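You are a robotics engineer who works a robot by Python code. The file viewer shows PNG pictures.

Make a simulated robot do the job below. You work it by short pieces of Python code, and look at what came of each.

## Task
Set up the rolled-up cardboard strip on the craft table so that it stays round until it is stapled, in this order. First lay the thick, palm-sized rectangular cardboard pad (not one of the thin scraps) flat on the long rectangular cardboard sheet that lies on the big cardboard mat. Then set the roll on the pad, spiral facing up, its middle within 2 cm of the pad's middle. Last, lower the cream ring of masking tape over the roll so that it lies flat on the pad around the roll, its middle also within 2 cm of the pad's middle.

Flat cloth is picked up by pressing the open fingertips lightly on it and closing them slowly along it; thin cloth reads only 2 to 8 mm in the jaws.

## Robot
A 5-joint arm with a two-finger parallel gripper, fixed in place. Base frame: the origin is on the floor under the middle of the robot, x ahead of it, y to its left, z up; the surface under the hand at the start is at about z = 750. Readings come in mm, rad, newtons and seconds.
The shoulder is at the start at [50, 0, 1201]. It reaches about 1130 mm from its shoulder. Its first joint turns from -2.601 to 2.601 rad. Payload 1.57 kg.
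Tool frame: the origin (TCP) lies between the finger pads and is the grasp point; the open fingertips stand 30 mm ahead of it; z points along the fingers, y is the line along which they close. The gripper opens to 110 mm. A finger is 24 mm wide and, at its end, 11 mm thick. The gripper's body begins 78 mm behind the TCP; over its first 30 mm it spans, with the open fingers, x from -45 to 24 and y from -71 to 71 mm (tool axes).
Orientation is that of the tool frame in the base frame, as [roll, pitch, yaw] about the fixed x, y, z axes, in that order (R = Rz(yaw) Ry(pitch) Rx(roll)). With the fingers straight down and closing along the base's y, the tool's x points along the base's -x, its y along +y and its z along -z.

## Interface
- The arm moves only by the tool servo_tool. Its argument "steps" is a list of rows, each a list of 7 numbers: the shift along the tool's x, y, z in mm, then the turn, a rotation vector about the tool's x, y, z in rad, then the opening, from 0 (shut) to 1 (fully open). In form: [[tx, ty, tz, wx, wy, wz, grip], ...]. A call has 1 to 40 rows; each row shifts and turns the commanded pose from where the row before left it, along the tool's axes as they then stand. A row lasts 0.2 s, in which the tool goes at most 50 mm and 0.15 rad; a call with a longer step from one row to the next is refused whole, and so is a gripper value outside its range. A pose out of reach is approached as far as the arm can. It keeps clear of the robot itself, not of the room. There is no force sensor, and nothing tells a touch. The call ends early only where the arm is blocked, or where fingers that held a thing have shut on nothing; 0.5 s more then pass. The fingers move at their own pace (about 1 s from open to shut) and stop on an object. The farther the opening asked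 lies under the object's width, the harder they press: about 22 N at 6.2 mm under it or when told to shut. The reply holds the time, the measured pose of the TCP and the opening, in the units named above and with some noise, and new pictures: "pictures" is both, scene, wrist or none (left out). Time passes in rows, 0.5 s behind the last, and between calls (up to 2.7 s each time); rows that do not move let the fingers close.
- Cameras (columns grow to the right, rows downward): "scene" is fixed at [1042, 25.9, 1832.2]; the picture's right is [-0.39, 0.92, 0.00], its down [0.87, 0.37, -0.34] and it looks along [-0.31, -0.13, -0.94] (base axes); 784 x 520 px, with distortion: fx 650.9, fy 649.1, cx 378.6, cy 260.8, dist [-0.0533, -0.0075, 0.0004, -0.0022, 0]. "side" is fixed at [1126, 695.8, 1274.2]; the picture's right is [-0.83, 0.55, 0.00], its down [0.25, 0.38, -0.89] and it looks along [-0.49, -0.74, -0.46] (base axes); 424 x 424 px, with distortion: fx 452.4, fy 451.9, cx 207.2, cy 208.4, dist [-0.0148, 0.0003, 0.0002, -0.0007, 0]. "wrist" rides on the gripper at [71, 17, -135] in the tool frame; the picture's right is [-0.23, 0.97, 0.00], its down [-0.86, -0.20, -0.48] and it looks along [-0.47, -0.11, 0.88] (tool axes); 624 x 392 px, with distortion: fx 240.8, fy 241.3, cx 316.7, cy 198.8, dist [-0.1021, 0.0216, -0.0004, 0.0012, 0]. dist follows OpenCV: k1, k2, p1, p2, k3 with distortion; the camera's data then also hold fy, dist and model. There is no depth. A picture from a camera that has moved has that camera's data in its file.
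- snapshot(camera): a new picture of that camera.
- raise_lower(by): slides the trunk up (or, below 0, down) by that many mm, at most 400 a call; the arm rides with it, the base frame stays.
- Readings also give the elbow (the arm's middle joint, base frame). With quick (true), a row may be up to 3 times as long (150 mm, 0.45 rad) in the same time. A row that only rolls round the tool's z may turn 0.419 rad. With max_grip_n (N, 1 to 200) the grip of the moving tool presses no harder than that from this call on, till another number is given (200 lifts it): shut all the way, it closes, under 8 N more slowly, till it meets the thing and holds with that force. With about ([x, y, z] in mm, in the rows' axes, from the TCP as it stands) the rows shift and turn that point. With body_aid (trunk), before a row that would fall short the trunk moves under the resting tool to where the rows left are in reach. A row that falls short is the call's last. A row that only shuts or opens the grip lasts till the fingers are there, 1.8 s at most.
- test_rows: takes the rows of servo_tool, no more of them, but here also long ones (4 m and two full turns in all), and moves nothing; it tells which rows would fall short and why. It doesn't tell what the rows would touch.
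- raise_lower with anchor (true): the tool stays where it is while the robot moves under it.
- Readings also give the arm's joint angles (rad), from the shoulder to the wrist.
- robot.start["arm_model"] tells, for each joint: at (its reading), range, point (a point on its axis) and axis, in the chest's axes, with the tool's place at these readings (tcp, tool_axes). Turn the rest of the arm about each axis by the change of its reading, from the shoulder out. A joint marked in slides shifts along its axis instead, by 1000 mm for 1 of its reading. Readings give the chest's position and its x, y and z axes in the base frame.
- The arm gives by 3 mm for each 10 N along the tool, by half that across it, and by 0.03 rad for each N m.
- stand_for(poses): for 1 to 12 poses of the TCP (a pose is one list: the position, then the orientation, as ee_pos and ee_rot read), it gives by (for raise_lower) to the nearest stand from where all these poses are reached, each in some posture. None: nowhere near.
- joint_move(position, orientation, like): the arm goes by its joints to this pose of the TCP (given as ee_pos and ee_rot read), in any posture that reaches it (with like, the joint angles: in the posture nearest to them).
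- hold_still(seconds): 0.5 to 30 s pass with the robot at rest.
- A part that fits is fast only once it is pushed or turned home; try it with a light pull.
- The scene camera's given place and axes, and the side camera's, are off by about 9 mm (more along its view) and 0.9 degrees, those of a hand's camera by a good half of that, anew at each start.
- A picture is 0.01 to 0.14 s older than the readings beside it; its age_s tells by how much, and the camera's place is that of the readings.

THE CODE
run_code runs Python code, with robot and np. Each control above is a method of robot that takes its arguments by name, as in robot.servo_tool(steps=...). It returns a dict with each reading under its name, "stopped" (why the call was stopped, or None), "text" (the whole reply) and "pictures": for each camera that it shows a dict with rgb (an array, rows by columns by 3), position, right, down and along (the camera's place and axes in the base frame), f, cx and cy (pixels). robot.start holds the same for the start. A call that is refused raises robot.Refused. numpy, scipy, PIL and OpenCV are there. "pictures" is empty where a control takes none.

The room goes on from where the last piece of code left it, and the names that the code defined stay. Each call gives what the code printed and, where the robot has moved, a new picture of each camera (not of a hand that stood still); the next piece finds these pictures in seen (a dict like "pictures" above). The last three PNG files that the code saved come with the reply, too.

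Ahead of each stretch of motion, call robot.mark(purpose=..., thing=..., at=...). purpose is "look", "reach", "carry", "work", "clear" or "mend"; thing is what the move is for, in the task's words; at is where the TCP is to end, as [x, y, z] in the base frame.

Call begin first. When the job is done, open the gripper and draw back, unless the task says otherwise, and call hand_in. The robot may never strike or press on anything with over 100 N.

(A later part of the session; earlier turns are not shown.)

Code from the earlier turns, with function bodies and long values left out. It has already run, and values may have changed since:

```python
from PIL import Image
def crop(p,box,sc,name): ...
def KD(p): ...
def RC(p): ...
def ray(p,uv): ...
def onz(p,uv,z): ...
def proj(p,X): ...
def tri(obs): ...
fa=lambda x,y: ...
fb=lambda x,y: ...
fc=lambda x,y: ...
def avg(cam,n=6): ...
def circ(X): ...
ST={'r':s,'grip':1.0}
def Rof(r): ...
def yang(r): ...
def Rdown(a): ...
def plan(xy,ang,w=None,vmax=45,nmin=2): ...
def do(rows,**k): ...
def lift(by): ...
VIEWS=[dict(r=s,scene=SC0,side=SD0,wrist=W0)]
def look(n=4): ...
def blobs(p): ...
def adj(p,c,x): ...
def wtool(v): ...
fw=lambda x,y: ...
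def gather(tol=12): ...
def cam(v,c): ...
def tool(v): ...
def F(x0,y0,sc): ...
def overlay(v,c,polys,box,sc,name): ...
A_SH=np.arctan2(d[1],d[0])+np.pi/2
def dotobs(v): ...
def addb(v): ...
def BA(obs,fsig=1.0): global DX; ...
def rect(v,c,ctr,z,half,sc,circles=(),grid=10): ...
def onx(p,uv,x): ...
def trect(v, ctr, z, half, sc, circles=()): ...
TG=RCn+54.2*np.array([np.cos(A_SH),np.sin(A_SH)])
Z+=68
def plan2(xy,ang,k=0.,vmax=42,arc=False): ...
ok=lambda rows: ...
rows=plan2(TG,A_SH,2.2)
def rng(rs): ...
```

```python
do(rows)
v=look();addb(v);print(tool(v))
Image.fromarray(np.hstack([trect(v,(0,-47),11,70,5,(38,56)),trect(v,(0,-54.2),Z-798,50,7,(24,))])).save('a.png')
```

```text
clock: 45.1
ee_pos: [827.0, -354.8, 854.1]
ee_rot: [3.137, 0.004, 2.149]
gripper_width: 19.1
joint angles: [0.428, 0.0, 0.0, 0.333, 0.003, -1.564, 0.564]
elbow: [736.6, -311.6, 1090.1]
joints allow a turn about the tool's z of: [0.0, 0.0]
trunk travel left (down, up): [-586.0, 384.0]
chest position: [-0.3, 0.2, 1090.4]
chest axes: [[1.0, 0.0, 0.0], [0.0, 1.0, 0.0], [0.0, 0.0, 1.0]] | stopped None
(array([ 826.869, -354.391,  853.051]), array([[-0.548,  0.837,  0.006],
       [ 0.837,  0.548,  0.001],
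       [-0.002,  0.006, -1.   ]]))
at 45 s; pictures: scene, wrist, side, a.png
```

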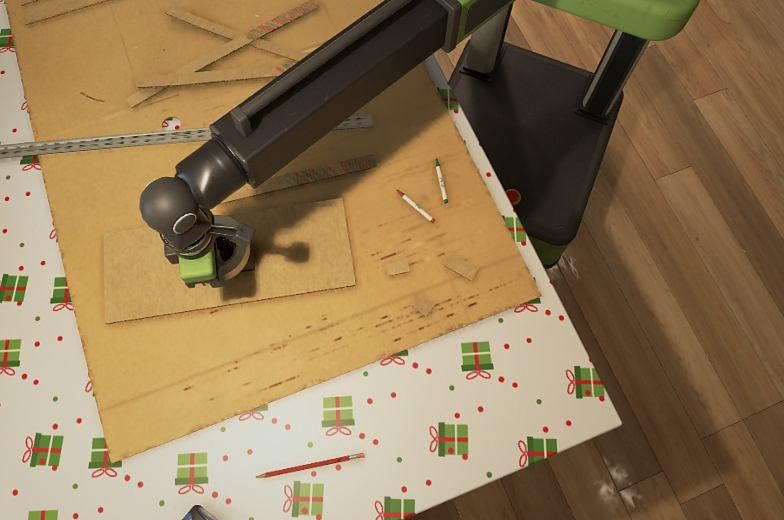

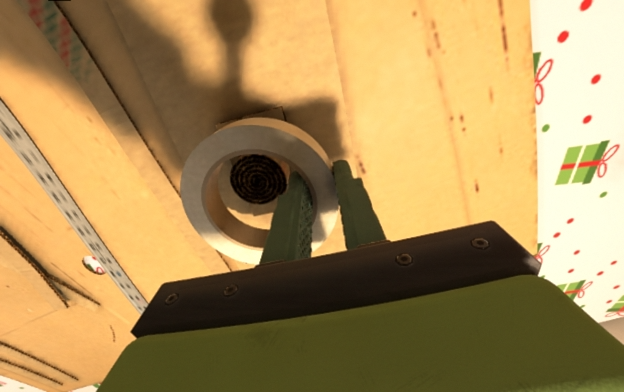

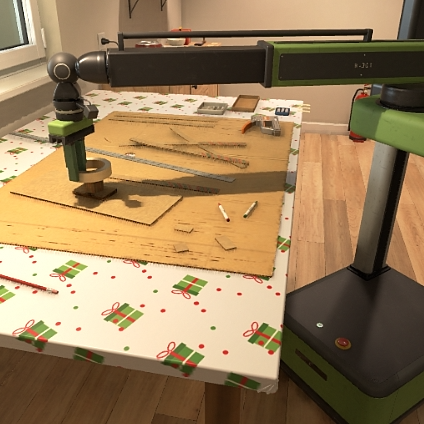

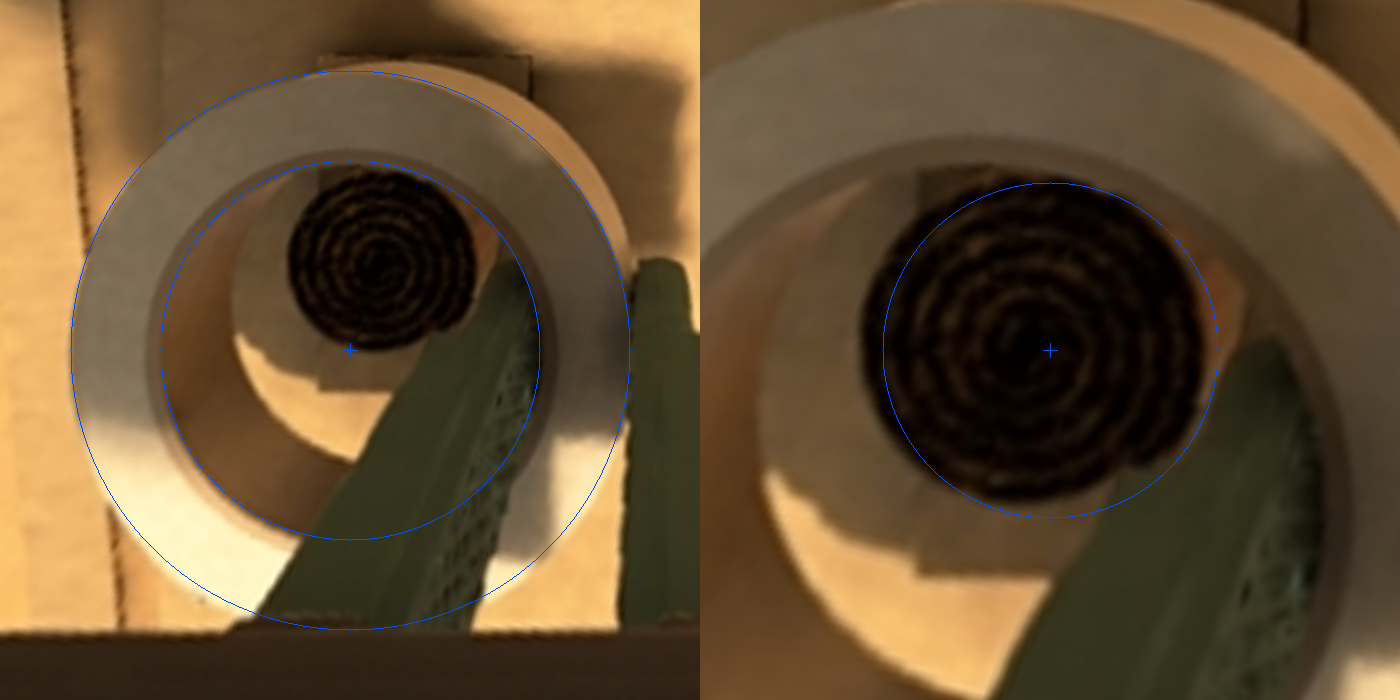

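```python
do([[1,-2,0,0,0,0,0.]])
lift(-17);Z-=17
v=look();addb(v);print(tool(v))
Image.fromarray(trect(v,(0,-47),Z-798,60,8,(38,))).save('a.png')
```

```text
clock: 45.8
ee_pos: [824.7, -354.4, 853.8]
ee_rot: [3.137, 0.004, 2.149]
gripper_width: 19.1
joint angles: [0.429, 0.0, 0.0, 0.33, 0.003, -1.564, 0.564]
elbow: [731.7, -311.7, 1089.2]
joints allow a turn about the tool's z of: [0.0, 0.0]
trunk travel left (down, up): [-586.0, 384.0]
chest position: [-0.3, 0.2, 1090.4]
chest axes: [[1.0, 0.0, 0.0], [0.0, 1.0, 0.0], [0.0, 0.0, 1.0]] | stopped None
clock: 46.6
ee_pos: [825.2, -353.8, 834.8]
ee_rot: [3.137, 0.004, 2.149]
gripper_width: 19.1
joint angles: [0.429, 0.0, 0.0, 0.33, 0.003, -1.566, 0.564]
elbow: [731.5, -315.2, 1071.1]
trunk travel left (down, up): [-569.0, 401.0]
chest position: [0.3, -0.4, 1074.1]
chest axes: [[1.0, 0.0, -0.0001], [0.0, 1.0, 0.0], [0.0001, 0.0, 1.0]] | stopped None
(array([ 825.645, -353.396,  835.719]), array([[-0.547,  0.837,  0.007],
       [ 0.837,  0.547,  0.001],
       [-0.003,  0.006, -1.   ]]))
at 47 s; pictures: scene, wrist, side, a.png
```

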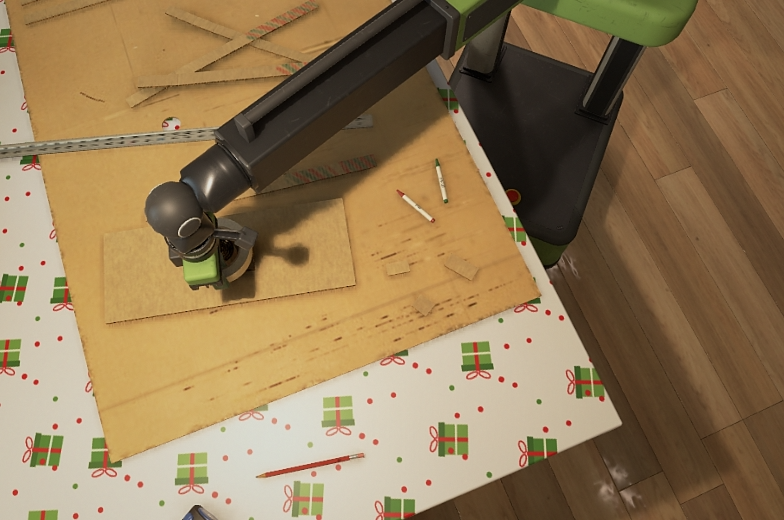

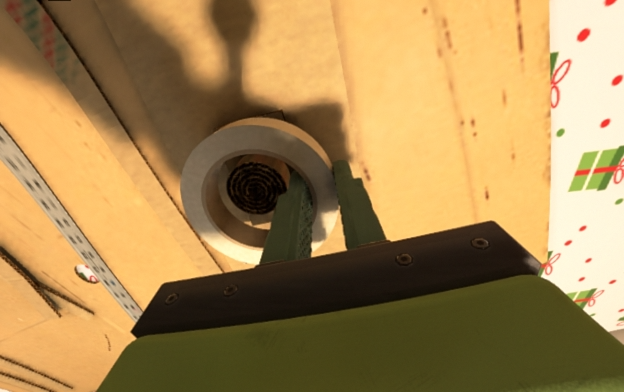

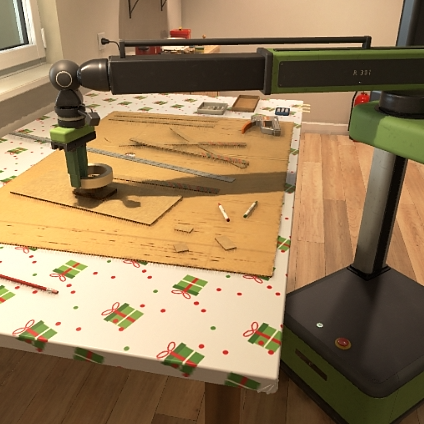

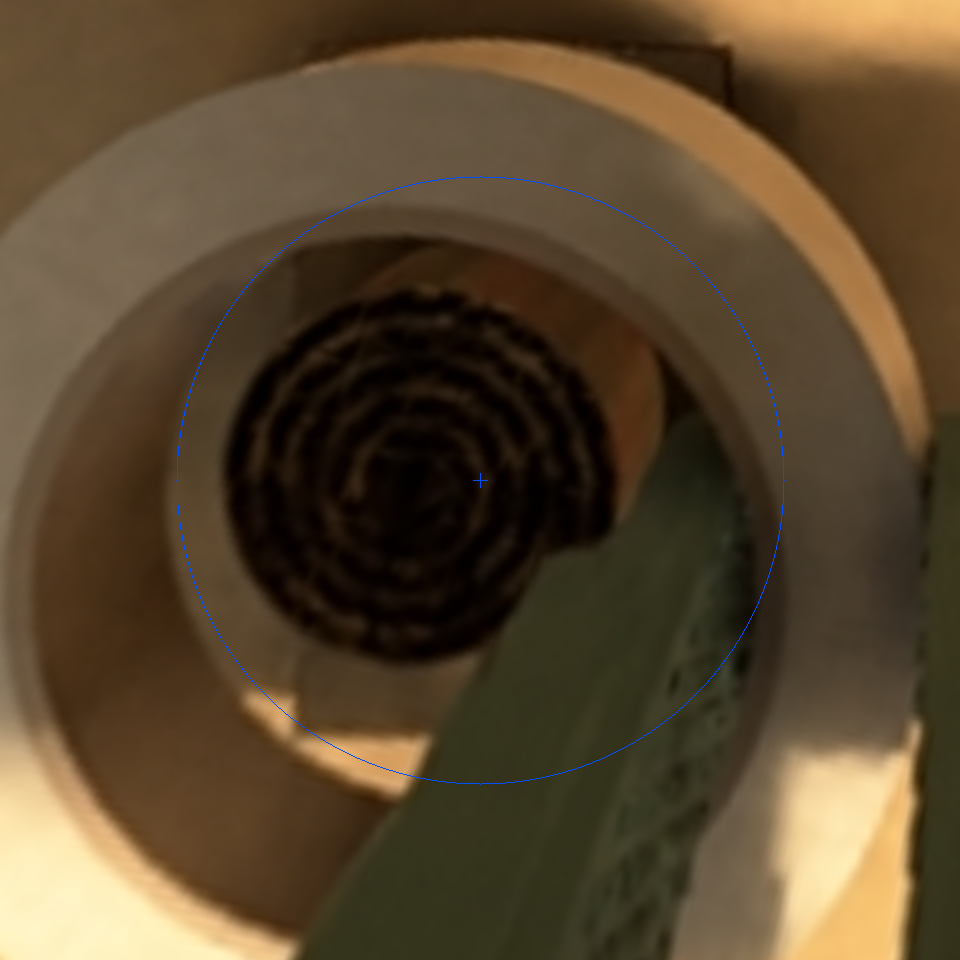

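```python
lift(806.2-Z);Z=806.2
v=look();addb(v);print(tool(v))
Image.fromarray(trect(v,(0,-47),11,60,7,(38,56))).save('a.png');crop(v['side'],(55,150,135,210),12,'b.png')
```

```text
clock: 47.5
ee_pos: [825.3, -353.2, 807.8]
ee_rot: [3.139, 0.002, 2.149]
gripper_width: 19.1
joint angles: [0.429, 0.0, 0.0, 0.332, 0.002, -1.567, 0.564]
elbow: [731.6, -310.6, 1043.2]
trunk travel left (down, up): [-539.0, 431.0]
chest position: [-0.4, -0.2, 1045.1]
chest axes: [[1.0, 0.0, 0.0], [0.0, 1.0, 0.0], [0.0, 0.0, 1.0]] | stopped None
(array([ 824.662, -353.594,  805.684]), array([[-0.547,  0.837,  0.006],
       [ 0.837,  0.547,  0.001],
       [-0.002,  0.005, -1.   ]]))
at 48 s; pictures: scene, wrist, side, a.png, b.png
```

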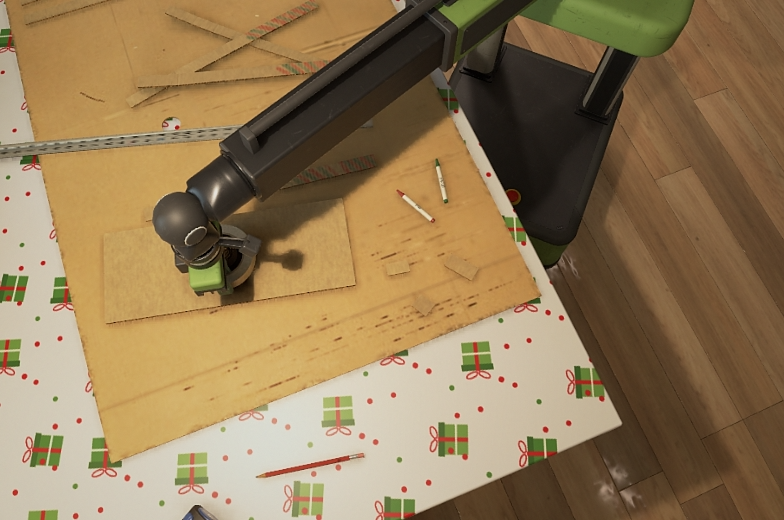

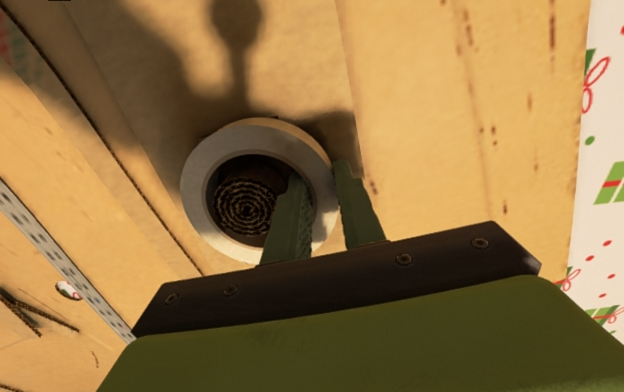

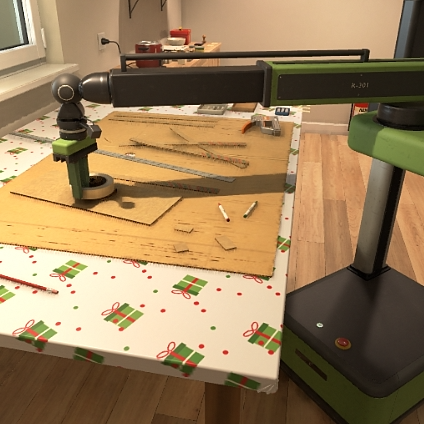

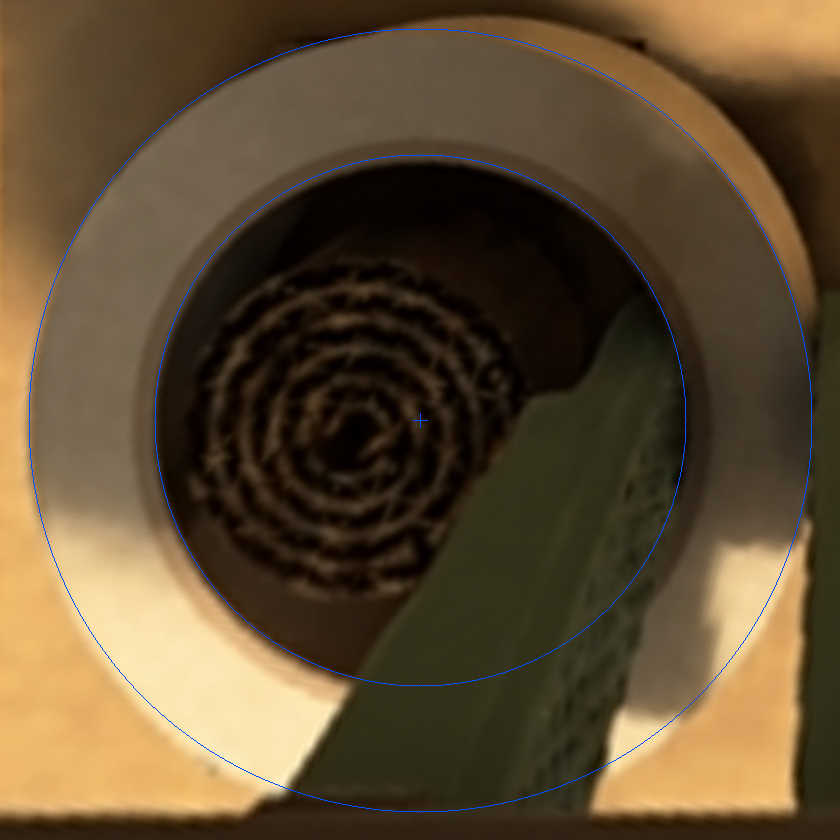

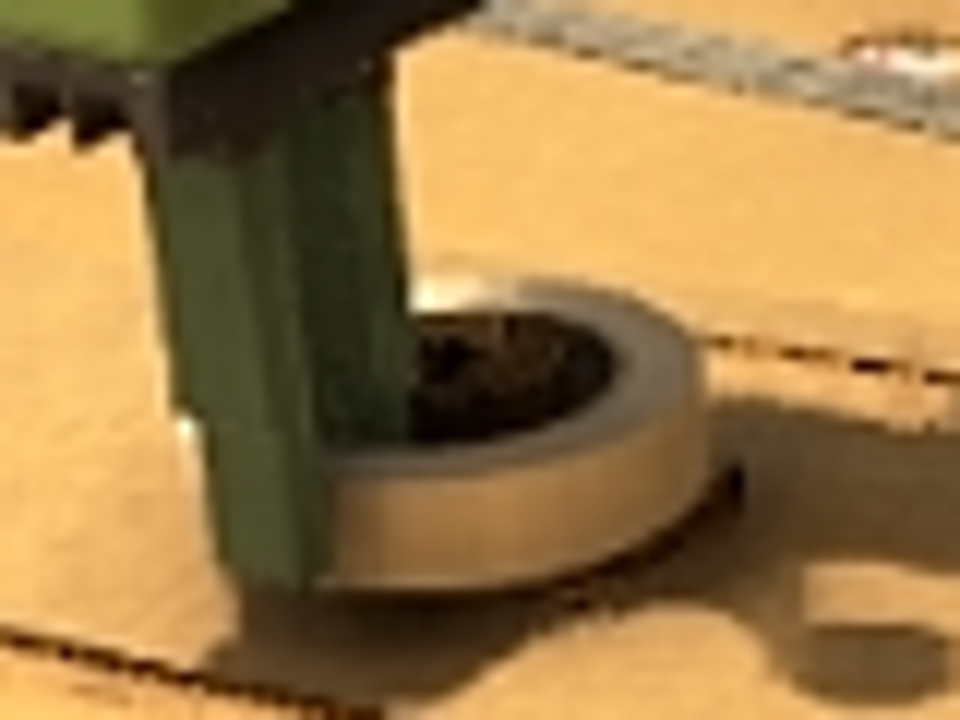

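```python
robot.mark(purpose='clear',thing='ring of masking tape',at=[825,-354,966])
do([[0,0,0,0,0,0,28.5/110]])
v=look();print(tool(v))
Image.fromarray(trect(v,(0,-47),11,60,7,(38,56))).save('a.png')
```

```text
clock: 48.1
ee_pos: [825.4, -353.2, 807.8]
ee_rot: [3.137, 0.004, 2.149]
gripper_width: 28.2
joint angles: [0.429, 0.0, 0.0, 0.332, 0.003, -1.566, 0.564]
elbow: [731.6, -310.6, 1043.2]
joints allow a turn about the tool's z of: [2.443, -3.491]
trunk travel left (down, up): [-539.0, 431.0]
chest position: [-0.5, -0.2, 1045.0]
chest axes: [[1.0, 0.0, 0.0001], [0.0, 1.0, 0.0], [-0.0001, 0.0, 1.0]] | stopped None
(array([ 824.77 , -353.593,  805.622]), array([[-0.547,  0.837,  0.007],
       [ 0.837,  0.547,  0.001],
       [-0.003,  0.006, -1.   ]]))
at 48 s; pictures: scene, wrist, side, a.png
```

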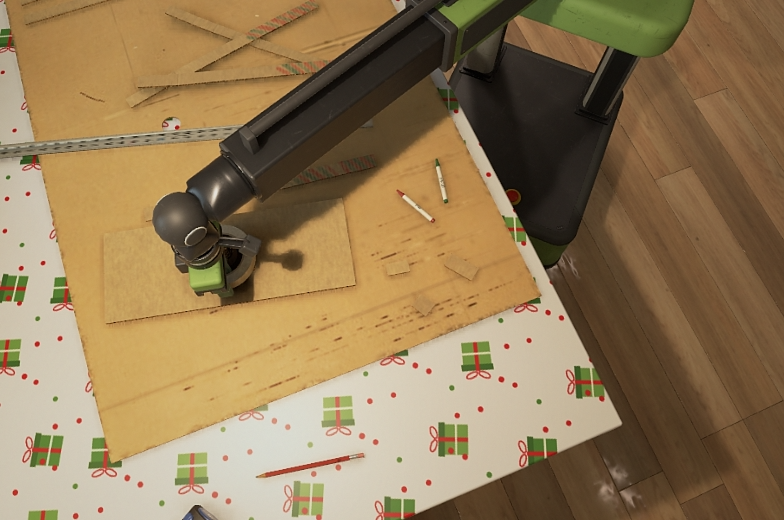

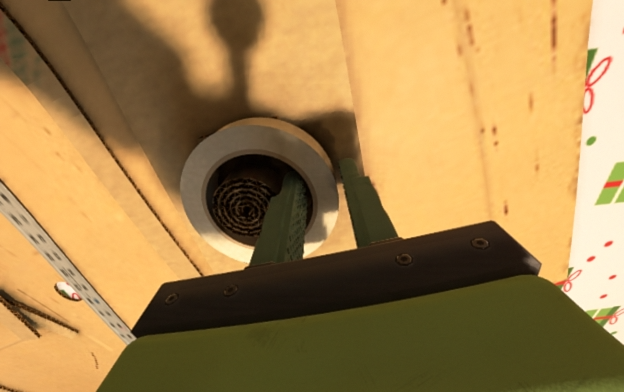

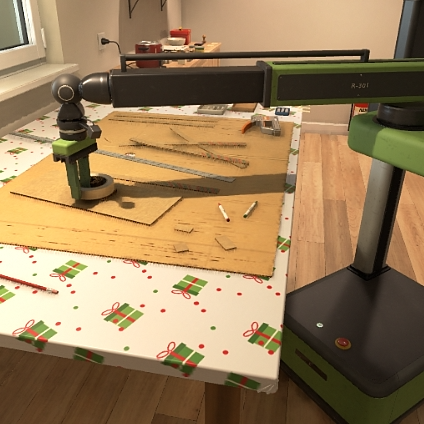

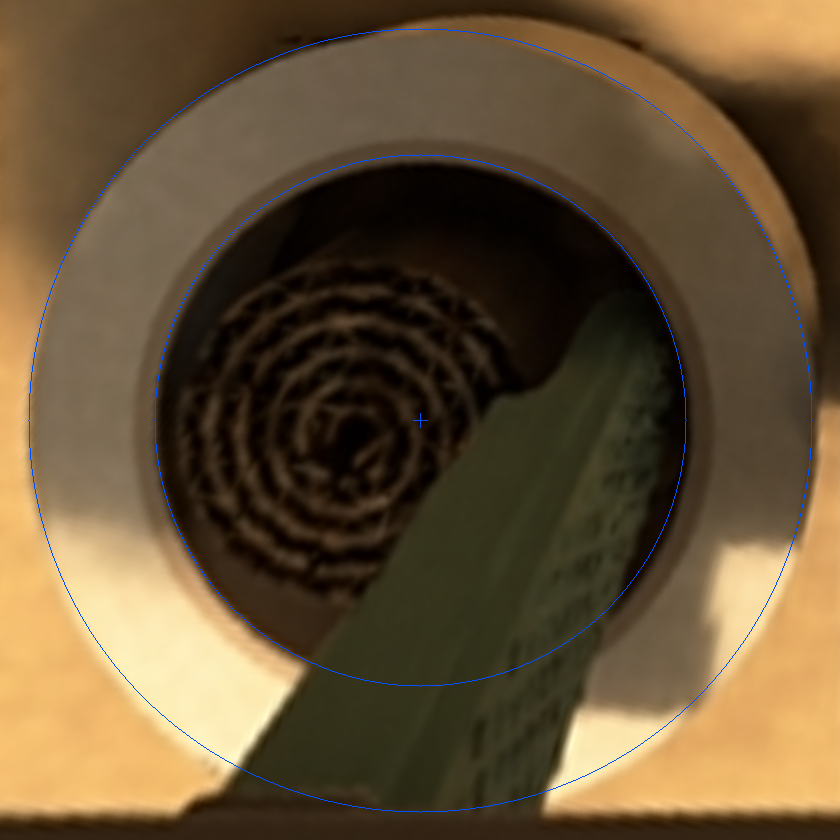

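```python
g=lambda im:(255*(im/255.)**0.5).astype(np.uint8)
v=look(8)
Image.fromarray(np.hstack([g(trect(vv,(0,-47),9,45,6,(38,))) for vv in VIEWS[-3:]])).save('a.png')
```

```text
at 48 s; pictures: a.png
```

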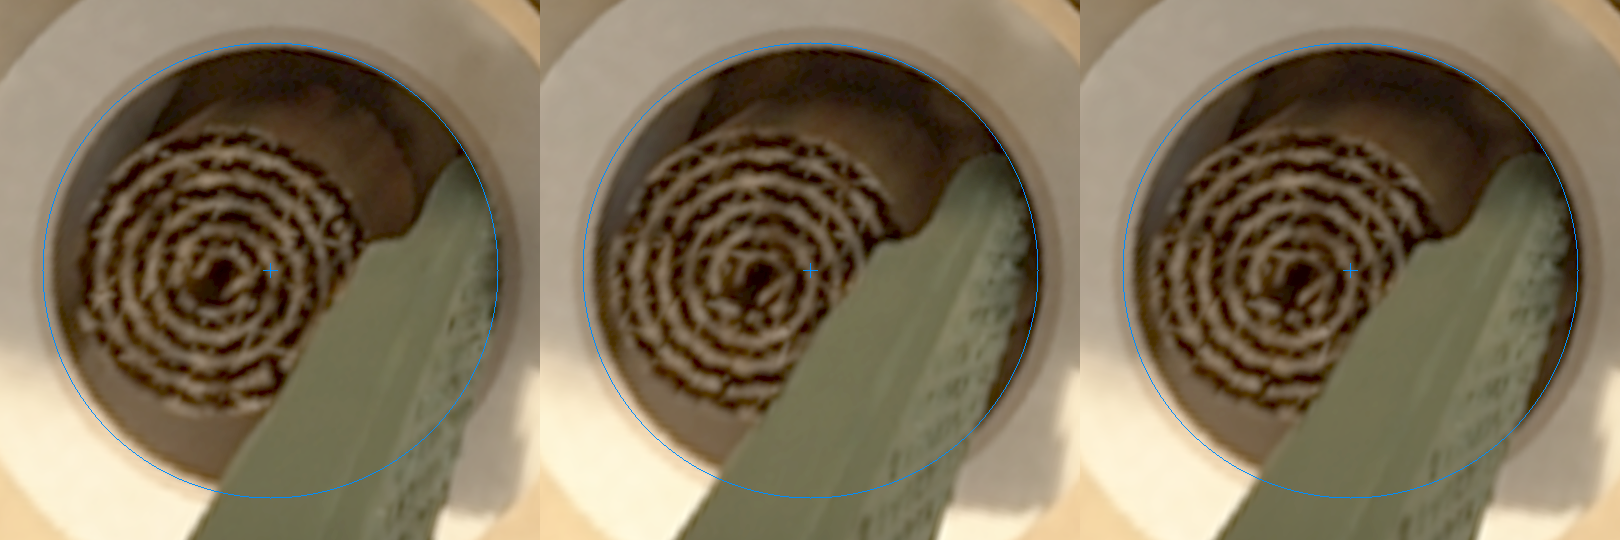

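```python
lift(155);Z+=155
do([[0,0,0,0,0,0,1.]])
v=look();addb(v);print(tool(v))
pc=(781.6,-382.5)
Image.fromarray(np.hstack([g(rect(v,c,pc,796,75,3.5,(20,))) for c in ('scene','wrist','side')])).save('a.png')
crop(v['side'],(55,150,135,210),12,'b.png');crop(v['scene'],(170,200,280,300),9,'c.png')
```

```text
clock: 50.3
ee_pos: [824.4, -353.8, 961.8]
ee_rot: [3.137, 0.004, 2.149]
gripper_width: 28.2
joint angles: [0.429, 0.0, 0.0, 0.33, 0.003, -1.566, 0.564]
elbow: [732.8, -312.8, 1199.8]
trunk travel left (down, up): [-694.0, 276.0]
chest position: [-0.1, 0.1, 1199.4]
chest axes: [[1.0, 0.0, 0.0001], [0.0, 1.0, 0.0], [-0.0001, 0.0, 1.0]] | stopped None
clock: 51.3
ee_pos: [824.3, -353.8, 961.3]
ee_rot: [3.137, 0.004, 2.149]
gripper_width: 110.0
joint angles: [0.429, 0.0, 0.0, 0.33, 0.003, -1.566, 0.564]
elbow: [730.6, -311.1, 1196.0]
joints allow a turn about the tool's z of: [2.443, -3.491]
trunk travel left (down, up): [-694.0, 276.0]
chest position: [-0.1, 0.1, 1199.0]
chest axes: [[1.0, 0.0, 0.0001], [0.0, 1.0, 0.0], [-0.0001, 0.0, 1.0]] | stopped None
(array([ 823.445, -353.822,  960.394]), array([[-0.546,  0.838,  0.006],
       [ 0.838,  0.546,  0.001],
       [-0.003,  0.006, -1.   ]]))
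at 51 s; pictures: scene, wrist, side, a.png, b.png, c.png
```

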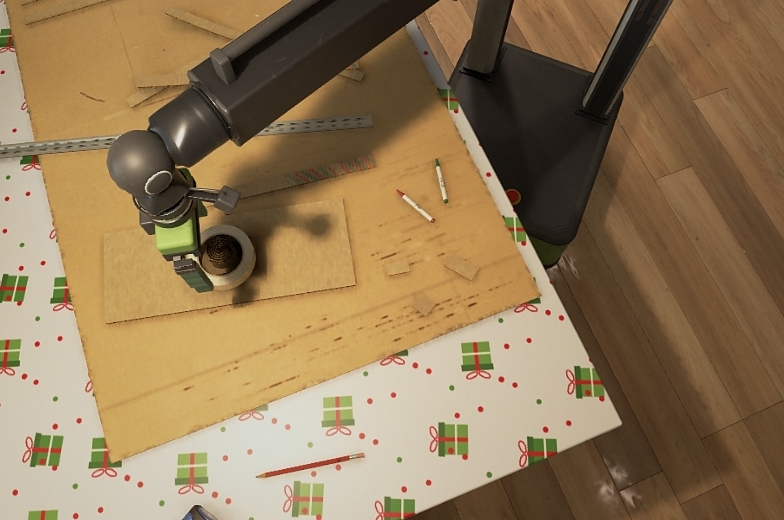

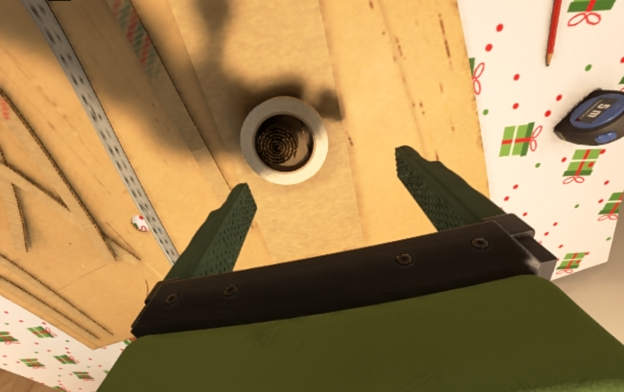

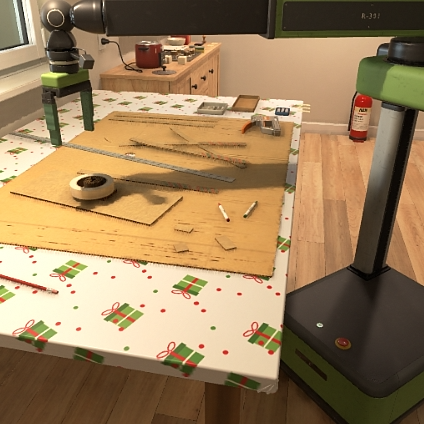

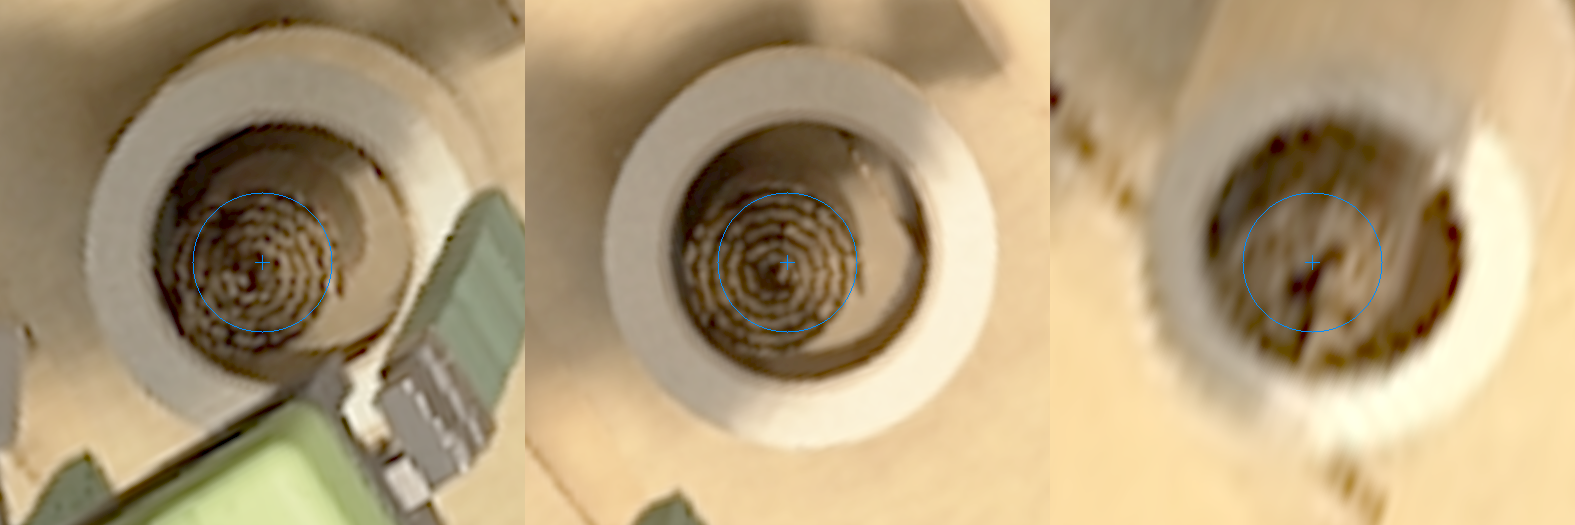

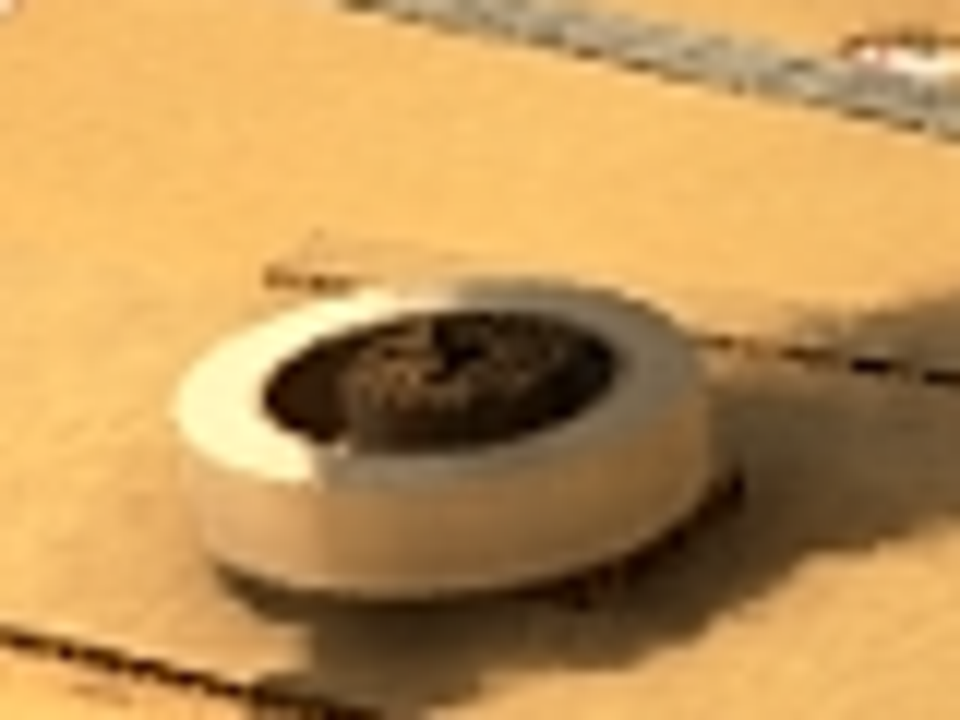

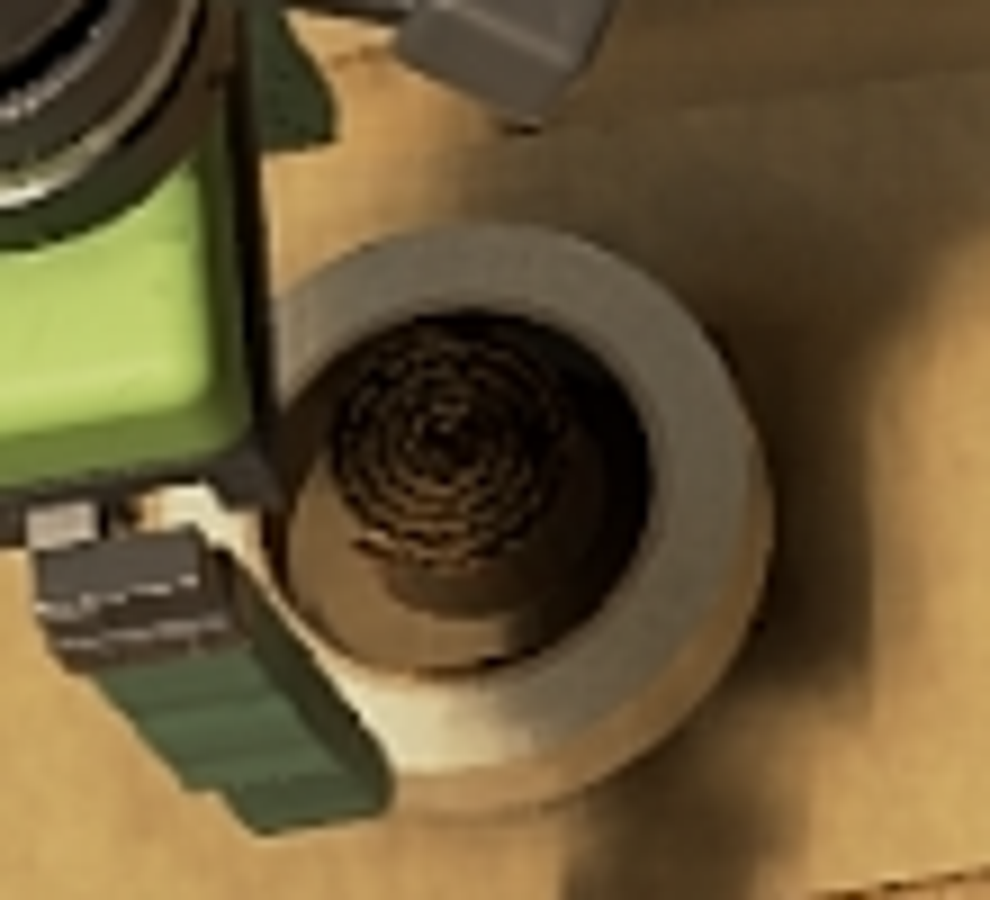

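Request:
hand_in()

```text
Handed in.
```

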